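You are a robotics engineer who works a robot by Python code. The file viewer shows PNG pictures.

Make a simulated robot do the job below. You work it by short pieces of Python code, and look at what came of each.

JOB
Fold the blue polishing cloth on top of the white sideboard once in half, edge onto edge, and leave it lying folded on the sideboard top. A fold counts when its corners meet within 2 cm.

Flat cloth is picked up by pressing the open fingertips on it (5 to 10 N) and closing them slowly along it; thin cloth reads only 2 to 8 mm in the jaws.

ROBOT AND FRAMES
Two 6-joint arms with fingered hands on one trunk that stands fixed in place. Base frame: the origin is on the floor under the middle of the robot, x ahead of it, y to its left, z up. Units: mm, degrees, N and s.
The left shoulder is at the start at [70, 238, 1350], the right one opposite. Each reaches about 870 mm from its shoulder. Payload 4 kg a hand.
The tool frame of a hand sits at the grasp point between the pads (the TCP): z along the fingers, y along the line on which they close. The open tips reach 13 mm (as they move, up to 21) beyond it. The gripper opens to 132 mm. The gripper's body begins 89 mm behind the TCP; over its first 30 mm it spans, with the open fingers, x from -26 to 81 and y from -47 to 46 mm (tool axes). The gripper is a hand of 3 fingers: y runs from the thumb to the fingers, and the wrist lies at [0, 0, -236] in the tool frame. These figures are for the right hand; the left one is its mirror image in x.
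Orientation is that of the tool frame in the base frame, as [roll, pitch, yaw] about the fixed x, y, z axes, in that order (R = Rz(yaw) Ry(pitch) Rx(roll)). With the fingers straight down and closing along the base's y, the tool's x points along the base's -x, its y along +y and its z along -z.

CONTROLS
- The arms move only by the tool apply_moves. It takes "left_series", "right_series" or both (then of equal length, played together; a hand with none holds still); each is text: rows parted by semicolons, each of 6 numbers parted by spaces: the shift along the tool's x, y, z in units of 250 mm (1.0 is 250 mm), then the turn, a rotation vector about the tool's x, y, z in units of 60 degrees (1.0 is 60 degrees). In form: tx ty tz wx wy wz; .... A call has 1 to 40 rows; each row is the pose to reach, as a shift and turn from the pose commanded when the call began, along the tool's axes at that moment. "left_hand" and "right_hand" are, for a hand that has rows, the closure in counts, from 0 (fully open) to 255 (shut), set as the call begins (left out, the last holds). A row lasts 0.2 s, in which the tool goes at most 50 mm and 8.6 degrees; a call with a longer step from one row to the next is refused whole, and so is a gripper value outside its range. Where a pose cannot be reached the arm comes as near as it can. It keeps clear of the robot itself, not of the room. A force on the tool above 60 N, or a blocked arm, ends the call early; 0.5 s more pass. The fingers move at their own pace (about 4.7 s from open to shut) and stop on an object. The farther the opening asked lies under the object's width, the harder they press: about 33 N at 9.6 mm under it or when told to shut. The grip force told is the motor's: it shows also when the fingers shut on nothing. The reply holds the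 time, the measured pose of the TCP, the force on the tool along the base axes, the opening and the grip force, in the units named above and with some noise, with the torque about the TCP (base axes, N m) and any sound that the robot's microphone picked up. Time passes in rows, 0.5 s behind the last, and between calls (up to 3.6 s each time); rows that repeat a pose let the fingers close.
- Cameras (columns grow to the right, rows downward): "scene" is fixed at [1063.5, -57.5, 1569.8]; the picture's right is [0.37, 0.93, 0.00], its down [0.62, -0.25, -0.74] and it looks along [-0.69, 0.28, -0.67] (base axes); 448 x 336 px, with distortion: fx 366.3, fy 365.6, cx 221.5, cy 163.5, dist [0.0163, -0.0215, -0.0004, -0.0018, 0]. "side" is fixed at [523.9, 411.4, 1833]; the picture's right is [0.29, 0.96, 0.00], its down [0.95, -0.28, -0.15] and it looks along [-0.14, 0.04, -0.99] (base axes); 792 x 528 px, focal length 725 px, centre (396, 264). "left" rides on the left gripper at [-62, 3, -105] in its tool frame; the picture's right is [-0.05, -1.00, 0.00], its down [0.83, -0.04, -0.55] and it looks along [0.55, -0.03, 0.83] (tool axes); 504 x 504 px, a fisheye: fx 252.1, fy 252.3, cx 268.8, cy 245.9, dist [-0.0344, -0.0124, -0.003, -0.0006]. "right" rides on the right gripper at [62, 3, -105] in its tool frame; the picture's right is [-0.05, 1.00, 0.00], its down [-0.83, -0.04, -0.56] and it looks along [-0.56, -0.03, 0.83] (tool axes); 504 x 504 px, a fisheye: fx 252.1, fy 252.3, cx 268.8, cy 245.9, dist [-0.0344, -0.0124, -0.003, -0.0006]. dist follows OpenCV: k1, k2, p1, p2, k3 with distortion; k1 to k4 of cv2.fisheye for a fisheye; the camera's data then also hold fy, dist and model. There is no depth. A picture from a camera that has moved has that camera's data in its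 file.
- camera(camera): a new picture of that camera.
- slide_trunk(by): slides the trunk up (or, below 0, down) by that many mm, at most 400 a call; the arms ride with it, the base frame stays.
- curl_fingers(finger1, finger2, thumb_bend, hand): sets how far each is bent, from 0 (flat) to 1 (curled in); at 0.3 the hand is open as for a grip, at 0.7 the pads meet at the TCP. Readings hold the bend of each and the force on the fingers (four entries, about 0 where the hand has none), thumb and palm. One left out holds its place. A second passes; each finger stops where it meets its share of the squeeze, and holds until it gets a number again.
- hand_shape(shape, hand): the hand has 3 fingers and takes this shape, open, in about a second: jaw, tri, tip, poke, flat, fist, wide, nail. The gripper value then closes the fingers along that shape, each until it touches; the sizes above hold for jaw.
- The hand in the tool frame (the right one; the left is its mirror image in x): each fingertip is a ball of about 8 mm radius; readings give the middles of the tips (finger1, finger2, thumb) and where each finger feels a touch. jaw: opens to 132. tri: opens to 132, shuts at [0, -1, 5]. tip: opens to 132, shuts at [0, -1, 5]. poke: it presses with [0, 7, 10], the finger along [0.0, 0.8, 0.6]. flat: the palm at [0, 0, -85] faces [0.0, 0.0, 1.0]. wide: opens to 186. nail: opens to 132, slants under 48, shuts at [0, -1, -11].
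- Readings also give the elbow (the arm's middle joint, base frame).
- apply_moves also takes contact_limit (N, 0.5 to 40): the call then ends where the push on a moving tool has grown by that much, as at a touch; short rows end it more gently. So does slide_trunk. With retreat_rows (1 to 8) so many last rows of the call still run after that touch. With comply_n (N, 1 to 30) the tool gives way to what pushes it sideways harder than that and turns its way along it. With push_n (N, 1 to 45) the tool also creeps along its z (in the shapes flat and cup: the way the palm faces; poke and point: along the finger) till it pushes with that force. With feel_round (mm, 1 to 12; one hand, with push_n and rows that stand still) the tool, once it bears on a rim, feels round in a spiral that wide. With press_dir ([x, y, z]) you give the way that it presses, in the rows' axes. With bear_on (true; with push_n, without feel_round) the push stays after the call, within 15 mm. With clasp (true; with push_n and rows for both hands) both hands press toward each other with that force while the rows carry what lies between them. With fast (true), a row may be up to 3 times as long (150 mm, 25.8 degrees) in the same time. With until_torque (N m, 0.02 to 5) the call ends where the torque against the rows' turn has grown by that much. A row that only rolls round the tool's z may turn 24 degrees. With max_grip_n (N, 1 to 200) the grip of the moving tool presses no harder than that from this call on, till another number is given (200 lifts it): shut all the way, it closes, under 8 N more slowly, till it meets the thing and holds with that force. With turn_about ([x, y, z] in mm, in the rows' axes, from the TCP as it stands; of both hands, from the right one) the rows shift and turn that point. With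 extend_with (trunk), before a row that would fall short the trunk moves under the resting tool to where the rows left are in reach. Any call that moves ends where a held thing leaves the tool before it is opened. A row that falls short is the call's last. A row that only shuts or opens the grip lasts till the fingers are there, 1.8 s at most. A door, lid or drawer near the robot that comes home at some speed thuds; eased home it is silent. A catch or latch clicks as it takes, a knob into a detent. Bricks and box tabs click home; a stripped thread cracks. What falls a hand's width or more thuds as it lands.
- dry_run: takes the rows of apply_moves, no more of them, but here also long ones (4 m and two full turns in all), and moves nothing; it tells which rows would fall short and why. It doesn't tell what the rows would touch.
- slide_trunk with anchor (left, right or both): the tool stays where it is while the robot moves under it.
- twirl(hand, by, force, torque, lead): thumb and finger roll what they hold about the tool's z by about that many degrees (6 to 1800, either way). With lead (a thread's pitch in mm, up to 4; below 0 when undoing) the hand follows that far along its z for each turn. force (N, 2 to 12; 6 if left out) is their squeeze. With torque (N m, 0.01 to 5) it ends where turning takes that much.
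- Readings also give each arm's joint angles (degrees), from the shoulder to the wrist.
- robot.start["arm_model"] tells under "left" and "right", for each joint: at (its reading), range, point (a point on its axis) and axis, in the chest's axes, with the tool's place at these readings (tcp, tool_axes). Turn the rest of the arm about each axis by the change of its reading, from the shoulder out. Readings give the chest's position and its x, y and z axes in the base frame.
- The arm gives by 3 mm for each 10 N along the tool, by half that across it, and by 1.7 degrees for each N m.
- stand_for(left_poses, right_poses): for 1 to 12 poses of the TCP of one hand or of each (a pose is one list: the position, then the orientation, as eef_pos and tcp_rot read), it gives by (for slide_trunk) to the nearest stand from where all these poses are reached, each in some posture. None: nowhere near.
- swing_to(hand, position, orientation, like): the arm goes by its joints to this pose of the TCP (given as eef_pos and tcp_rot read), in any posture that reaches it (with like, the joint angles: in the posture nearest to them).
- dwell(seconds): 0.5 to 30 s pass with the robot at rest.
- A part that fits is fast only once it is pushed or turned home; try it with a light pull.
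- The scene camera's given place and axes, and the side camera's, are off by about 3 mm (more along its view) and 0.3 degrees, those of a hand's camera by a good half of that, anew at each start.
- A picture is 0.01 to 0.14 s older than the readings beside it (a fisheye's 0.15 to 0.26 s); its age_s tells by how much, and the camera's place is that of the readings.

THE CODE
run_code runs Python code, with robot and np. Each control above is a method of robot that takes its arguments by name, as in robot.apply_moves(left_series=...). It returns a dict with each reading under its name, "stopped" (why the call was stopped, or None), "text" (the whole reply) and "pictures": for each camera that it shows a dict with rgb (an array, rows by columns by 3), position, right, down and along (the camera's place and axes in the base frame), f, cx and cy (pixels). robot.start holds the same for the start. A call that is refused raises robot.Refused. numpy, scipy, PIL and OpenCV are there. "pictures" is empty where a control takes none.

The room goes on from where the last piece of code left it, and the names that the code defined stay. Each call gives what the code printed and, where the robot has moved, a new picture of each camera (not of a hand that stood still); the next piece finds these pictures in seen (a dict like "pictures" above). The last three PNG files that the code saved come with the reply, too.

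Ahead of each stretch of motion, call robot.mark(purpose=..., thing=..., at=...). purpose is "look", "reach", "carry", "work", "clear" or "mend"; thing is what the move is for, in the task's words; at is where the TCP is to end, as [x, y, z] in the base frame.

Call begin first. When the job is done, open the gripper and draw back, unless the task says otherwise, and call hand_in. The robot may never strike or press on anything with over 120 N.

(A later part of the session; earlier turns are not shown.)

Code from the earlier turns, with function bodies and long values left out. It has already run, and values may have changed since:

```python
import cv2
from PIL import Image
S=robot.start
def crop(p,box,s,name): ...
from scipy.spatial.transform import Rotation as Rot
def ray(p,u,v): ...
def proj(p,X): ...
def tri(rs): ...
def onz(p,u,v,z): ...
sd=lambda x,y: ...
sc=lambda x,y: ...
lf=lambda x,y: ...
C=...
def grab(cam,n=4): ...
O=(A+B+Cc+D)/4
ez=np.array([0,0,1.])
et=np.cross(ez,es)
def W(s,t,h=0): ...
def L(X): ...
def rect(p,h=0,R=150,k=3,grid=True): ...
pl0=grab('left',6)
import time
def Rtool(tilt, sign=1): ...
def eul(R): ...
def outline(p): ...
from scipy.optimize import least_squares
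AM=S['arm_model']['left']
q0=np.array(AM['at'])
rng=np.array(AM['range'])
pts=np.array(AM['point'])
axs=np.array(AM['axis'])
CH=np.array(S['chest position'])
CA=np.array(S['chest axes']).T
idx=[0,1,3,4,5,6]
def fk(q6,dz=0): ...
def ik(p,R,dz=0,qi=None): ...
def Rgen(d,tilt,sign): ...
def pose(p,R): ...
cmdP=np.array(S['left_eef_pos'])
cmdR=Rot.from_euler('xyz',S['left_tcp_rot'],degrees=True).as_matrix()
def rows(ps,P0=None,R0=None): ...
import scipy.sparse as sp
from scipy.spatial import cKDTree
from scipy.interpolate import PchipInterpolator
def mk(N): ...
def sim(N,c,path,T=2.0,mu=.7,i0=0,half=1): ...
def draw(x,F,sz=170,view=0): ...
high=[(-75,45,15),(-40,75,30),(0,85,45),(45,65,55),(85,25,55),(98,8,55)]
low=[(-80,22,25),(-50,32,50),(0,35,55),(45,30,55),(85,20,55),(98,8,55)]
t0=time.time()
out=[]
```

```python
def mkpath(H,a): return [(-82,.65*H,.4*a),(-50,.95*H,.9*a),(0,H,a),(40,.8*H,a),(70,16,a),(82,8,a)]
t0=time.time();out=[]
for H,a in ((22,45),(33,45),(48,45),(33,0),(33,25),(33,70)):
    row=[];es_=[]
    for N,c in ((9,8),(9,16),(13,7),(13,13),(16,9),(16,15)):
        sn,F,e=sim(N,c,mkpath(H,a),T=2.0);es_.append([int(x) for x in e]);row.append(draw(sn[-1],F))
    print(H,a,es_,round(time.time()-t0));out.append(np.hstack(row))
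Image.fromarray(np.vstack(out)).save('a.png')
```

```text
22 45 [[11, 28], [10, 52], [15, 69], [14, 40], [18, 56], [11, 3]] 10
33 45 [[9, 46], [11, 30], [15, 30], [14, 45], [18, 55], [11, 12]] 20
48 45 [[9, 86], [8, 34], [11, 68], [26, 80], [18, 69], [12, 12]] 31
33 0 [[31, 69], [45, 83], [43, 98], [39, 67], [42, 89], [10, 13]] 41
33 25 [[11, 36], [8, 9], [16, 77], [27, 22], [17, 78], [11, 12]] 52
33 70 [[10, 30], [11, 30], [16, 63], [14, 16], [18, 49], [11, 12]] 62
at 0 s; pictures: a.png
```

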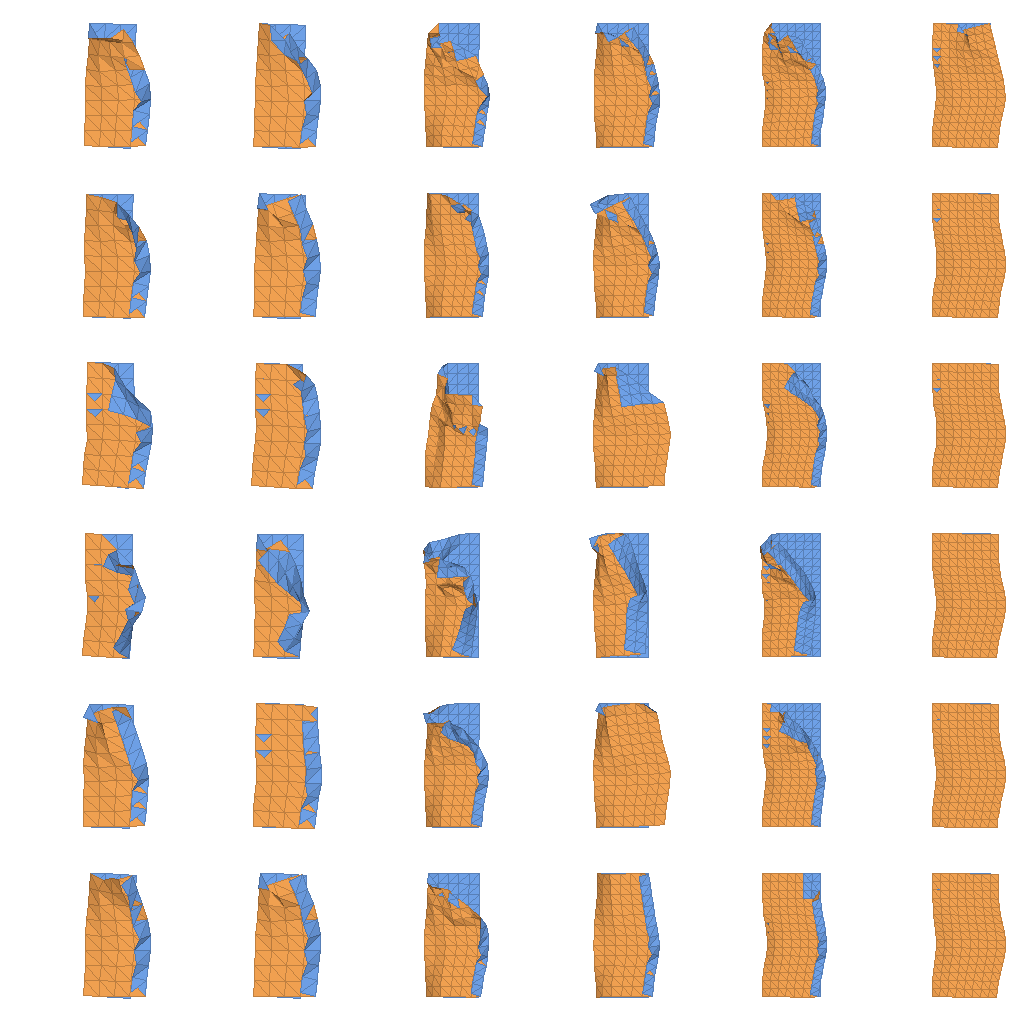

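```python
from scipy.spatial.transform import Slerp
def meas(r): return np.array(r['left_eef_pos']),Rot.from_euler('xyz',r['left_tcp_rot'],degrees=True).as_matrix()
def rep(r):
    p,R=meas(r)
    print('\n'.join(l for l in r['text'].split('\n') if not l.startswith('right_')))
    print('TCP local',L(p),'tips local',np.array([L(p+R@np.array(t)) for t in r['left_fingertips']]))
def go(ps,**kw):
    global cmdP,cmdR
    r=robot.apply_moves(left_series=rows(ps),**kw)
    cmdP,cmdR=ps[-1]
    rep(r);return r
def line(p1,R1,n,ease=True):
    u=np.arange(1,n+1)/n
    if ease: u=u*u*(3-2*u)
    sl=Slerp([0,1],Rot.from_matrix([cmdR,R1]))
    return [(cmdP+(p1-cmdP)*a,sl(a).as_matrix()) for a in u]
tgt=W(-80,0,42)
robot.mark(purpose='reach',thing='blue polishing cloth',at=[float(x) for x in W(-80,0,19)])
r=robot.slide_trunk(by=-130);rep(r)
cmdP,cmdR=meas(r)
ps=line(tgt,Rtool(0,-1),15)
d=robot.dry_run(left_series=rows(ps))['text'];print(d)
if d.startswith('every row'):
    r=go(ps,left_hand=191)
```

```text
time_s: 2.1
left_eef_pos: [388.0, 402.3, 891.1]
left_tcp_rot: [-179.9, -0.1, -179.9]
left_wrist_force: [-0.5, -1.1, -0.4]
left_torque: [-0.02, 0.02, -0.04]
left_finger_gap: 132.2
left_grip_force: 0.1
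left_shape: jaw
left_bend: [0.3, 0.3, 0.3]
left_finger forces: [0.0, 0.1, 0.1, 0.0, 0.0, 0.0]
left_fingertips: [[-11.7, 74.5, 5.1], [11.9, 74.2, 5.6], [0.1, -74.9, 3.8]]
left_joint angles: [-0.4, 61.5, 0.0, 120.4, 64.7, -103.6, 117.3]
left_elbow: [99.0, 519.1, 1068.7]
trunk travel left (down, up): [-665.0, 275.0]
chest position: [1.4, 0.8, 1220.6]
chest axes: [[1.0, 0.0, -0.0016], [0.0, 1.0, -0.0008], [0.0016, 0.0008, 1.0]]
TCP local [154.4  17.7  91.1] tips local [[ 93.  -26.2  85.8]
 [109.8 -42.8  85.4]
 [207.9  70.1  87.4]]
every row is in reach
left fingertips at the last pose, as now bent (base frame): [[599.0, 625.0, 839.0], [582.0, 642.0, 839.0], [486.0, 527.0, 839.0]]
time_s: 6.2
left_eef_pos: [540.3, 580.8, 843.6]
left_tcp_rot: [-180.0, -0.1, 135.8]
left_wrist_force: [-0.1, -0.4, -0.2]
left_torque: [0.02, -0.01, -0.01]
left_finger_gap: 33.2
left_grip_force: 0.0
left_shape: jaw
left_bend: [0.6, 0.6, 0.6]
left_finger forces: [0.0, 0.1, 0.0, 0.0, 0.0, 0.1]
left_fingertips: [[-12.0, 24.6, 5.0], [12.4, 24.6, 5.3], [0.2, -25.7, 4.0]]
left_joint angles: [40.5, 40.0, 0.0, 53.5, 29.7, -100.0, 22.9]
left_elbow: [250.9, 443.8, 1052.2]
left joints allow a turn about the tool's z of: [190.0, -150.0]
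trunk travel left (down, up): [-665.0, 275.0]
chest position: [3.8, 0.8, 1218.8]
chest axes: [[1.0, 0.0, -0.0024], [0.0, 1.0, -0.001], [0.0024, 0.001, 1.0]]
TCP local [-79.7   1.7  43.6] tips local [[-104.4   13.6   38.6]
 [-104.3  -10.8   38.3]
 [ -54.     1.6   39.6]]
at 6 s; pictures: scene, right, left, side
```

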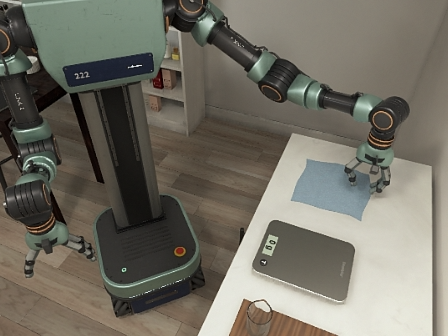

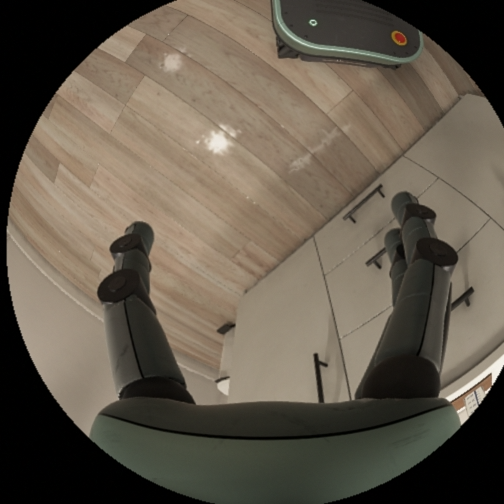

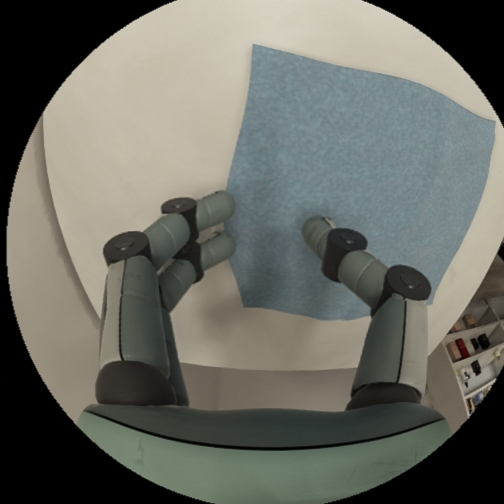

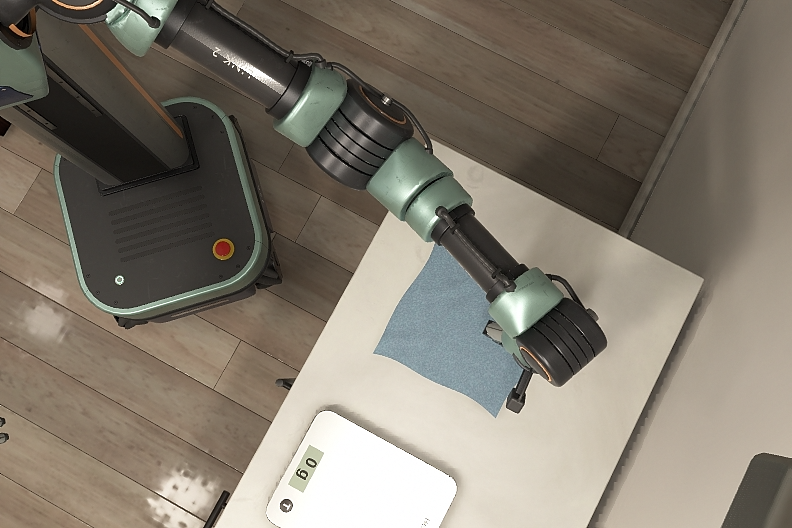

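```python
pl1=grab('left',4)
m=outline(pl1)
print(np.array([np.argmax(m[:,int((t+150)*3)])/3-150 for t in range(-90,91,10)]))
Image.fromarray(rect(pl1)).save('a.png')
crop(pl1,(80,30,504,420),3,'b.png')
p,R=meas(r)
def intool(u,v,x):
    o,d=ray(pl1,u,v);o=R.T@(o-p);d=R.T@d;return o+d*(x-o[0])/d[0]
print('thumb tip',intool(316,229,0),'dist',intool(347,239,-10),'mid',intool(409,280,-11))
print('finger tip',intool(221,206,-12),'dist',intool(179,206,-22),'mid',intool(126,245,-23))
print(tri([ray(pl1,252,43.5),ray(pl0,*C['C'][2])]),tri([ray(pl1,244,306),ray(pl0,*C['B'][2])]))
print(L(onz(pl1,252,43.5,800)),L(onz(pl1,244,306,800)),L(onz(pl1,495,121,800)))
```

```text
[ -97.7  -99.7 -101.7 -104.3 -106.7 -104.  -106.3 -109.  -103.7 -105.3 -106.  -104.3 -102.   -99.7  -97.7  -96.   -94.7  -94.3  -94. ]
thumb tip [  0.  -24.2   3.7] dist [-10.  -32.  -21.1] mid [-11.  -49.2 -48.1]
finger tip [-12.   22.8   0.3] dist [-22.   35.4 -21.7] mid [-23.   43.7 -50.9]
(array([620. , 523.1, 799.9]), [0.2, 0.2]) (array([480.3, 661.1, 802.9]), [0.3, 0.3])
[-94.2  99.2   0. ] [ -95.5 -100.8    0. ] [104.2  98.7   0. ]
at 6 s; pictures: a.png, b.png
```

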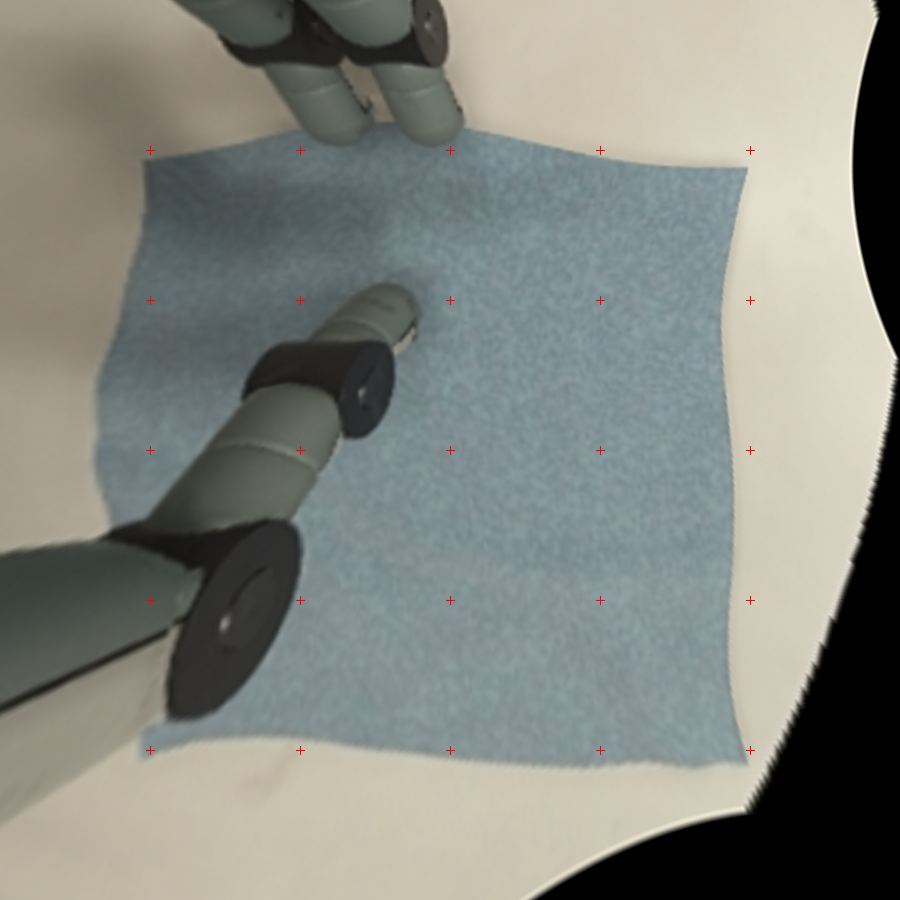

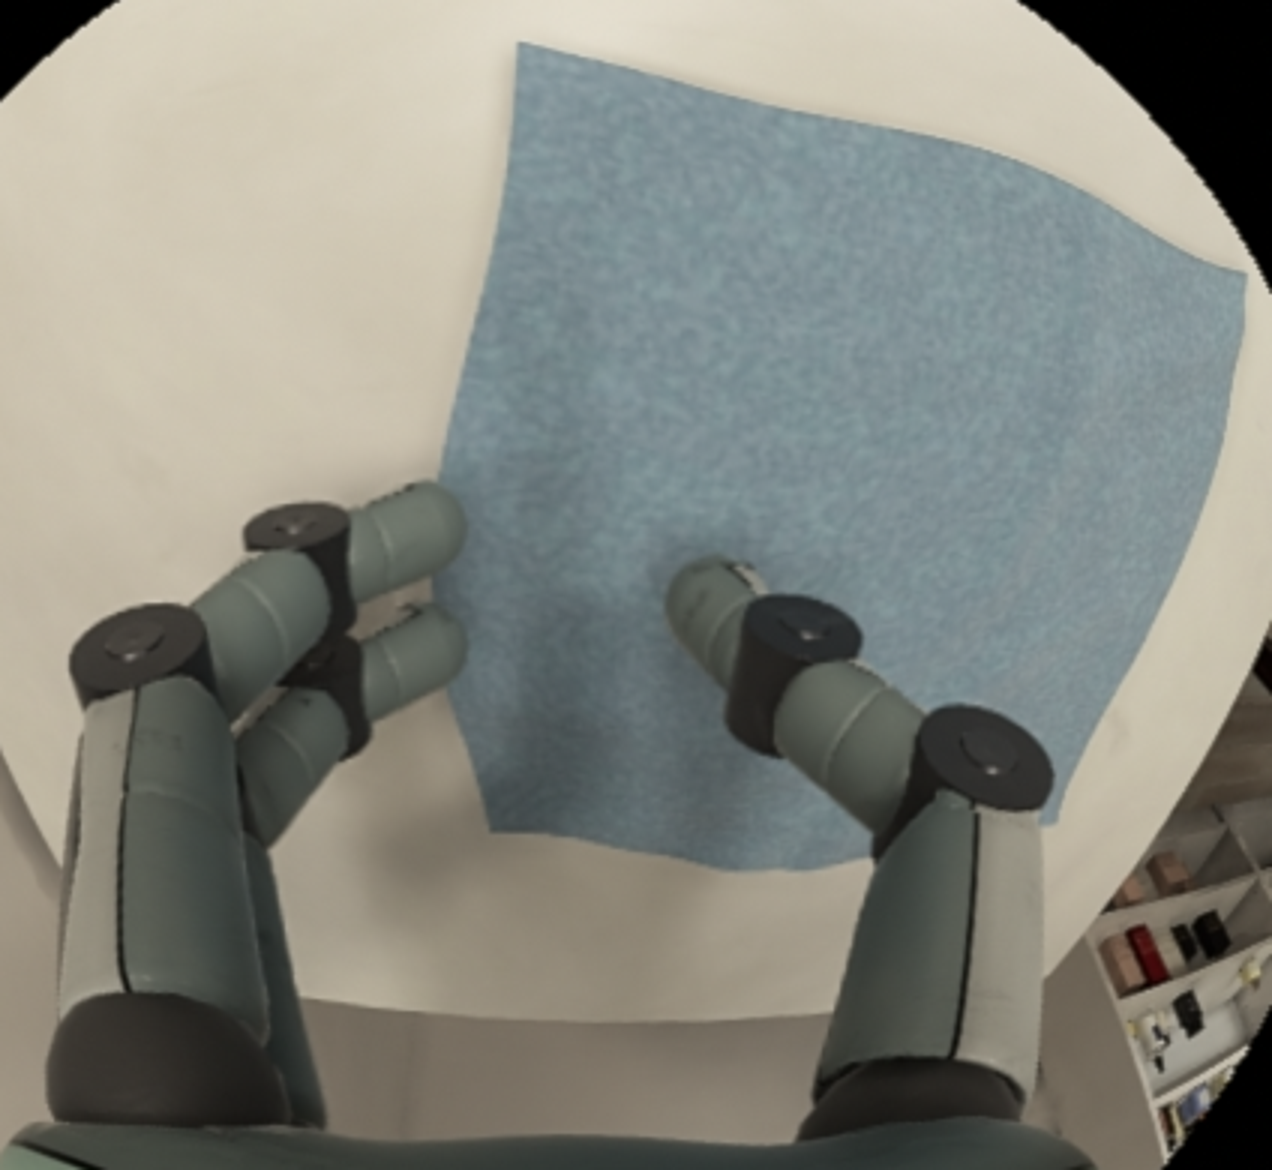

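```python
robot.mark(purpose='reach',thing='blue polishing cloth',at=[float(x) for x in W(-78,0,13)])
r=go(line(W(-78,-0.5,6),Rtool(1.2,-1),9,ease=False),contact_limit=3)
print(r['stopped'])
```

```text
time_s: 8.5
left_eef_pos: [537.5, 579.9, 814.9]
left_tcp_rot: [179.2, 0.0, 135.3]
left_wrist_force: [0.0, 0.5, 0.3]
left_torque: [0.03, 0.01, 0.0]
left_finger_gap: 33.2
left_grip_force: 0.0
left_shape: jaw
left_bend: [0.6, 0.6, 0.6]
left_finger forces: [0.1, 0.0, 0.1, 0.0, 0.0, 0.1]
left_fingertips: [[-12.0, 24.6, 5.0], [12.4, 24.6, 5.3], [-0.5, -24.7, 4.3]]
left_joint angles: [38.1, 39.1, 0.0, 52.5, 29.7, -95.8, 22.5]
left_elbow: [246.9, 439.6, 1042.1]
left joints allow a turn about the tool's z of: [190.0, -150.0]
trunk travel left (down, up): [-666.0, 274.0]
chest position: [3.6, 0.6, 1218.7]
chest axes: [[1.0, 0.0, -0.0022], [0.0, 1.0, -0.0009], [0.0022, 0.0009, 1.0]]
stopped in row 9 (left hand): the force on the tool changed by as much as was asked; the commanded pose now lies on the row's line, as far along as the tool got
TCP local [-77.1   0.3  14.9] tips local [[-101.7   12.5   10.2]
 [-101.9  -11.9    9.9]
 [ -52.5    0.7   10.3]]
stopped in row 9 (left hand): the force on the tool changed by as much as was asked; the commanded pose now lies on the row's line, as far along as the tool got
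at 8 s; pictures: scene, left, side
```

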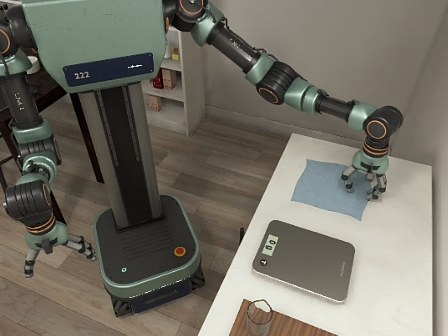

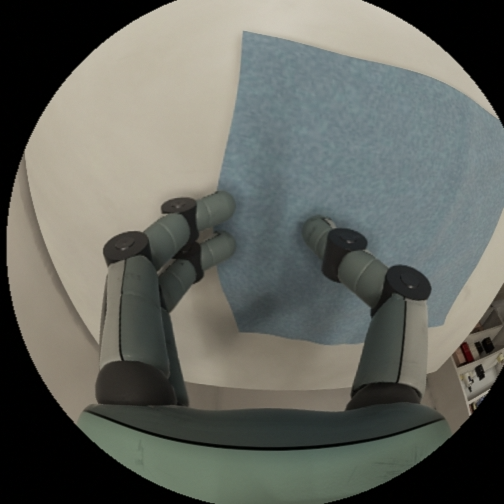

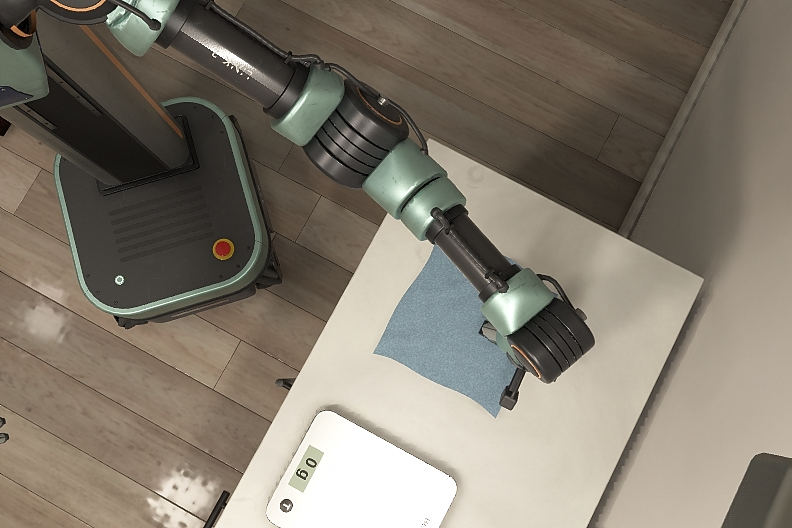

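```python
robot.mark(purpose='work',thing='blue polishing cloth',at=[float(x) for x in W(-77,0,13)])
still=lambda n:'; '.join(['0 0 0 0 0 0']*n)
r=robot.apply_moves(left_series=still(4),push_n=7,bear_on=True);rep(r)
r=robot.apply_moves(left_series=still(9),push_n=7,left_hand=255);rep(r)
pl2=grab('left',3)
crop(pl2,(80,10,504,400),3,'b.png')
```

```text
time_s: 9.4
left_eef_pos: [537.4, 580.0, 814.5]
left_tcp_rot: [179.1, 0.0, 135.3]
left_wrist_force: [-0.2, 0.4, 5.7]
left_mean force: [-0.04, -0.43, 5.04]
left_still pressing with: 7
left_torque: [-0.07, 0.1, 0.03]
left_finger_gap: 33.4
left_grip_force: 0.1
left_shape: jaw
left_bend: [0.6, 0.6, 0.6]
left_finger forces: [0.0, 0.0, 0.0, 0.0, 0.0, 0.1]
left_fingertips: [[-12.0, 24.6, 5.0], [12.4, 24.6, 5.3], [-0.5, -24.7, 4.3]]
left_joint angles: [38.2, 39.1, 0.0, 52.0, 29.6, -95.5, 22.3]
left_elbow: [246.9, 439.6, 1042.1]
left joints allow a turn about the tool's z of: [190.0, -150.0]
trunk travel left (down, up): [-666.0, 274.0]
chest position: [2.3, 0.2, 1219.2]
chest axes: [[1.0, 0.0, -0.0017], [0.0, 1.0, -0.0002], [0.0017, 0.0002, 1.0]]
TCP local [-77.1   0.2  14.5] tips local [[-101.7   12.3    9.9]
 [-101.9  -12.1    9.6]
 [ -52.5    0.5    9.8]]
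time_s: 13.3
left_eef_pos: [537.6, 578.9, 815.4]
left_tcp_rot: [178.7, 0.0, 135.3]
left_wrist_force: [-0.2, -0.6, 5.7]
left_mean force: [0.15, 0.5, 6.81]
left_torque: [0.02, 0.0, 0.01]
left_finger_gap: 0.0
left_grip_force: 33.2
left_shape: jaw
left_bend: [0.72, 0.71, 0.7]
left_finger forces: [0.1, 0.0, 0.1, 0.0, 0.0, 0.0]
left_fingertips: [[-12.1, 1.9, 5.6], [11.8, 4.9, 4.6], [-0.1, -5.8, 4.4]]
left_joint angles: [38.1, 39.1, 0.0, 52.3, 29.5, -95.3, 22.4]
left_elbow: [246.9, 439.6, 1042.1]
left joints allow a turn about the tool's z of: [190.0, -150.0]
trunk travel left (down, up): [-666.0, 274.0]
chest position: [2.2, 0.2, 1219.2]
chest axes: [[1.0, 0.0, -0.0016], [0.0, 1.0, -0.0002], [0.0016, 0.0002, 1.0]]
TCP local [-76.5   1.1  15.4] tips local [[-78.4  13.2   9.8]
 [-81.6 -10.7  10.9]
 [-70.8   1.2  10.9]]
at 13 s; pictures: scene, left, side, b.png
```

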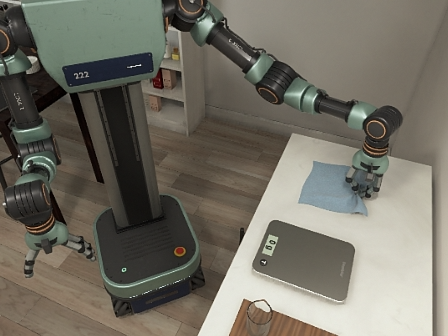

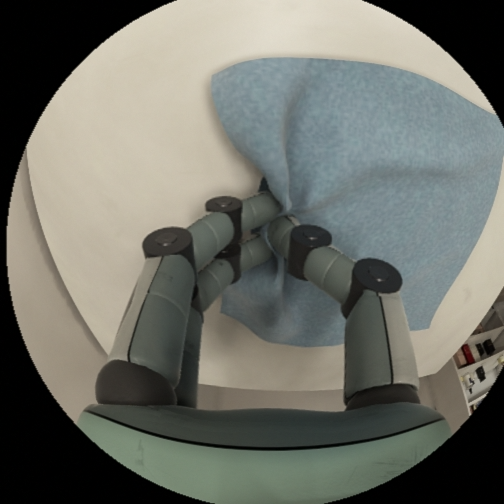

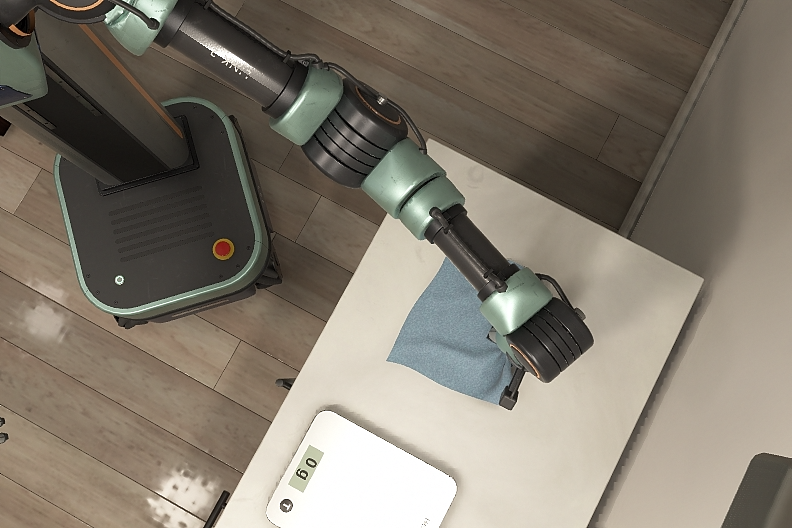

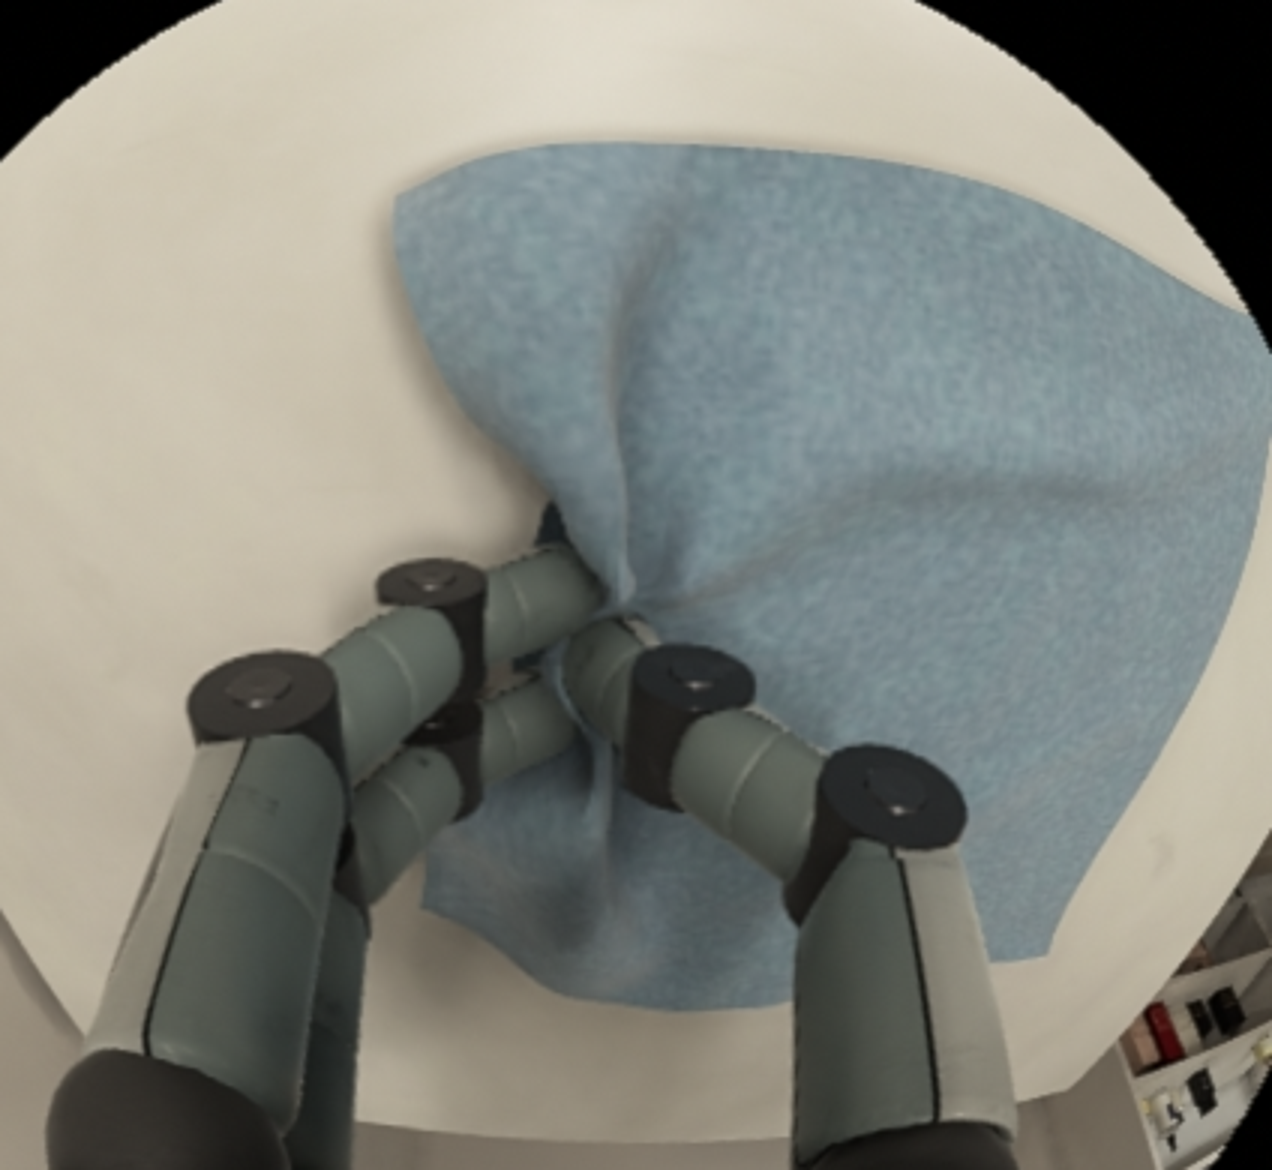

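```python
def spline(way,n):
    way=np.array(way,float)
    u=np.r_[0,np.cumsum(np.linalg.norm(np.diff(way*[1,1,1,1.5],axis=0),axis=1))];ip=PchipInterpolator(u/u[-1],way)
    a=np.arange(1,n+1)/n;a=.5*a+.5*a*a*(3-2*a)
    return [(W(*w[:3]),Rtool(w[3],-1)) for w in ip(a)]
print('D now',L(onz(seen['side'],386.5,360,800)))
cmdP,cmdR=W(-77,0.5,14),Rtool(1.1,-1)
ps=spline([(-77,.5,14,1.1),(-70,0,34,14),(-45,0,45,36),(-10,0,46,48)],14)
robot.mark(purpose='work',thing='blue polishing cloth',at=[float(x) for x in ps[-1][0]])
d=robot.dry_run(left_series=rows(ps))['text'];print(d)
if d.startswith('every row'):
    r=go(ps)
    pl3=grab('left',3);ps3=grab('side',3);pc3=grab('scene',3)
    crop(pl3,(80,10,504,400),3,'a.png');crop(ps3,(350,210,590,440),4,'b.png');crop(pc3,(270,120,440,250),6,'c.png')
```

```text
D now [73.2 98.4  0. ]
every row is in reach
left fingertips at the last pose, as now bent (base frame): [[503.0, 529.0, 841.0], [486.0, 546.0, 843.0], [489.0, 531.0, 835.0]]
time_s: 16.7
left_eef_pos: [490.0, 533.3, 843.1]
left_tcp_rot: [131.9, -0.1, 135.6]
left_wrist_force: [0.4, 0.2, -0.3]
left_torque: [-0.03, 0.01, -0.03]
left_finger_gap: 0.0
left_grip_force: 32.6
left_shape: jaw
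left_bend: [0.72, 0.72, 0.7]
left_finger forces: [0.0, 0.1, 0.0, 0.0, 0.0, 0.0]
left_fingertips: [[-12.1, 1.9, 5.6], [11.8, 4.9, 4.6], [-0.1, -5.8, 4.4]]
left_joint angles: [-11.4, 47.6, 0.0, 112.3, 2.8, -72.4, 67.5]
left_elbow: [55.5, 473.4, 1001.2]
left joints allow a turn about the tool's z of: [240.0, -100.0]
trunk travel left (down, up): [-666.0, 274.0]
chest position: [2.2, 0.8, 1220.1]
chest axes: [[1.0, 0.0, -0.0017], [0.0, 1.0, -0.0008], [0.0017, 0.0008, 1.0]]
TCP local [-10.6  -1.   43.1] tips local [[-16.   11.1  40.8]
 [-17.3 -12.8  43.7]
 [-10.   -0.9  35.8]]
at 18 s; pictures: scene, left, side, a.png, b.png, c.png
```

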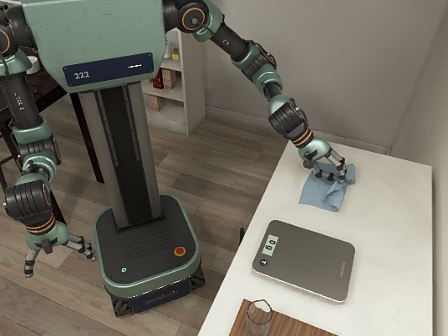

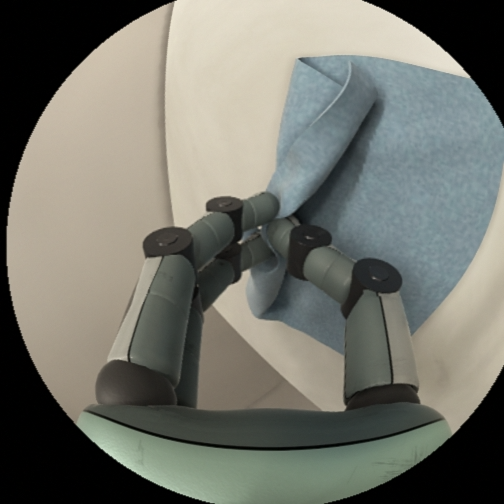

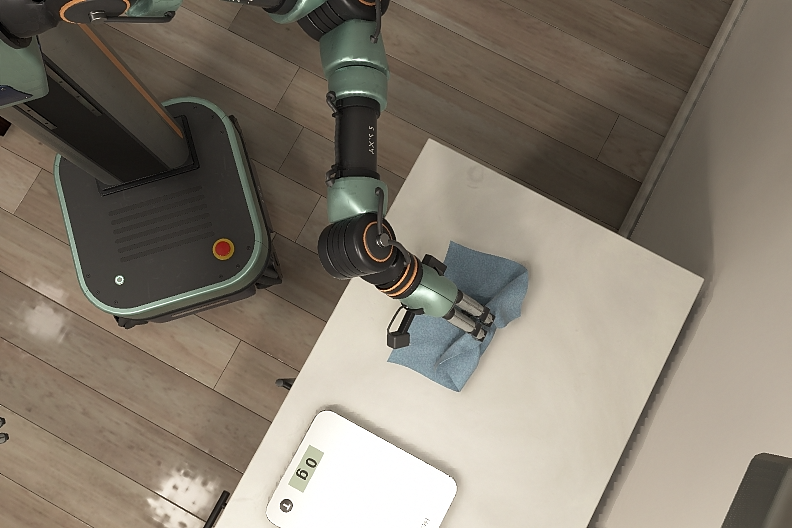

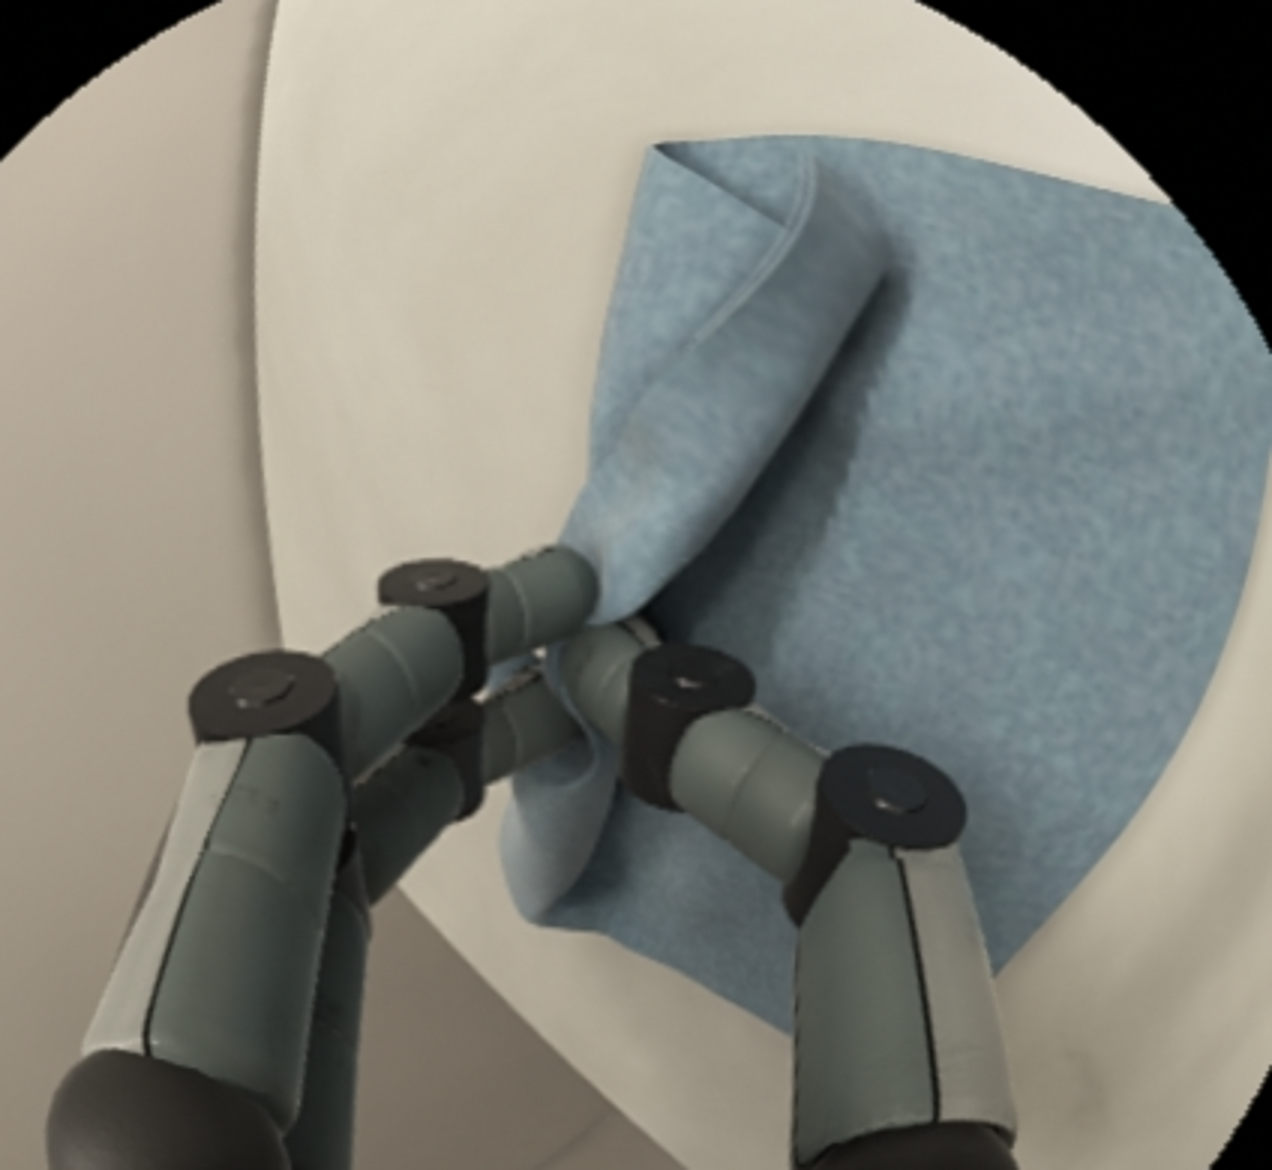

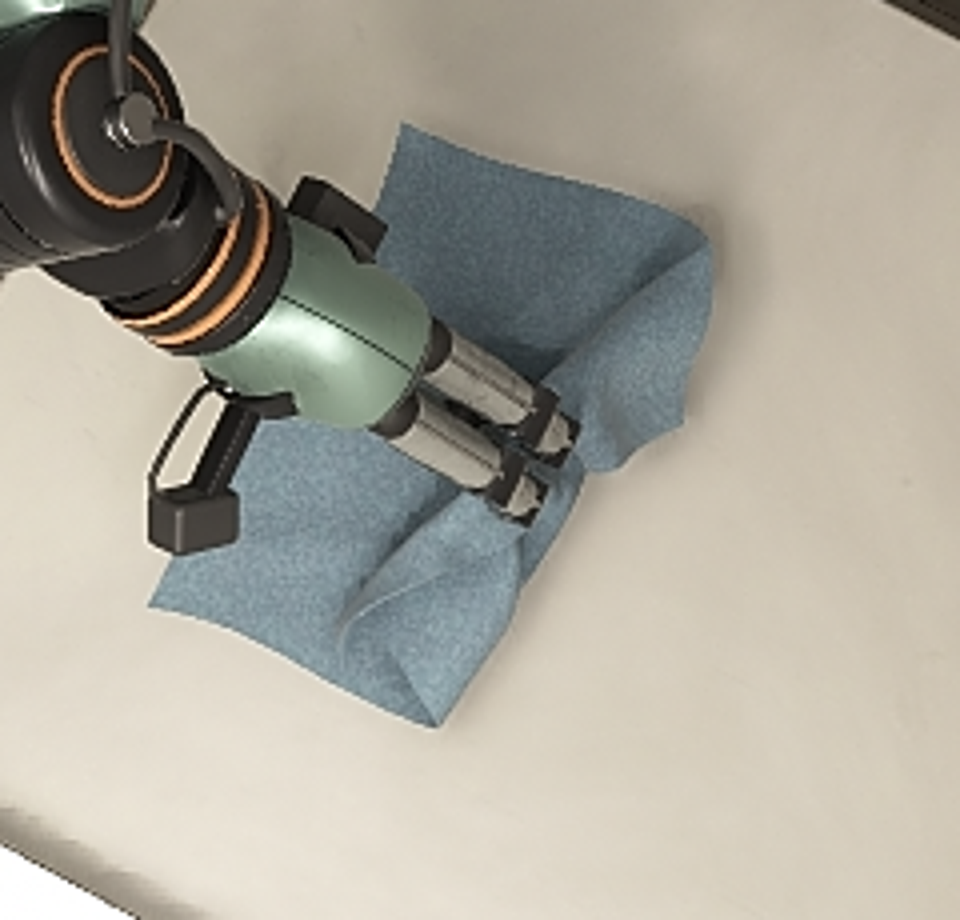

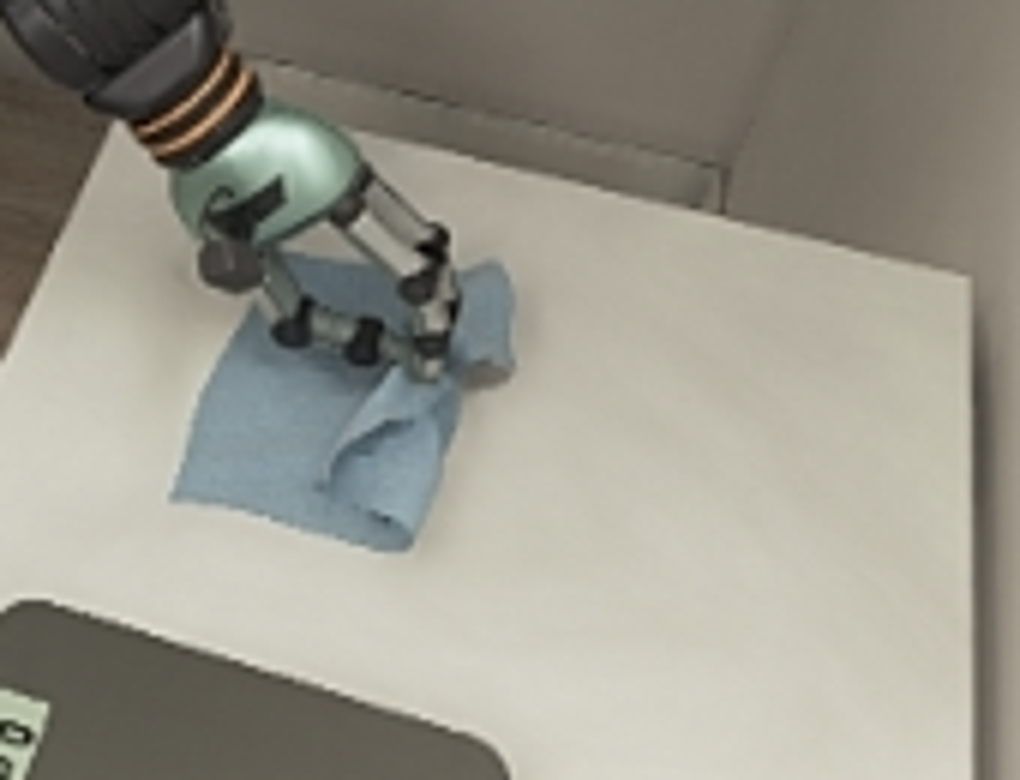

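```python
lc=lambda x,y:(80+x/3-.5,10+y/3-.5)
def T3(*rs):
    X,e=tri(list(rs));return L(X),e
print('C',T3(ray(pl3,*lc(805,152)),ray(ps3,*sd(340,655)),ray(pc3,*sc(315,490))))
print('Cfold',T3(ray(pl3,*lc(653,146)),ray(ps3,*sd(440,727)),ray(pc3,*sc(412,545))))
print('B',T3(ray(ps3,*sd(684,427)),ray(pc3,*sc(512,372))))
print('Bridge',T3(ray(ps3,*sd(708,245)),ray(pc3,*sc(500,260)),ray(pl3,*lc(530,920))))
print('A',L(onz(ps3,*sd(402,123),800)),'D',L(onz(ps3,*sd(148,605),800)),T3(ray(ps3,*sd(148,605)),ray(pc3,*sc(170,498))))
Image.fromarray(rect(ps3,h=15)).save('a.png')
```

```text
C (array([ 9.3, 85.1, 20.2]), [1.5, 3.9, 5.2])
Cfold (array([-35. ,  89.7,   5.6]), [0.5, 2.3, 2.0])
B (array([-63.5, -44.3,   4.7]), [2.9, 2.9])
Bridge (array([ -42.2, -104.2,   22.9]), [1.7, 0.5, 2.1])
A [ 72.1 -96.3   0. ] D [72.7 99.3  0. ] (array([74.4, 99.5,  1.2]), [1.7, 1.7])
at 18 s; pictures: a.png
```

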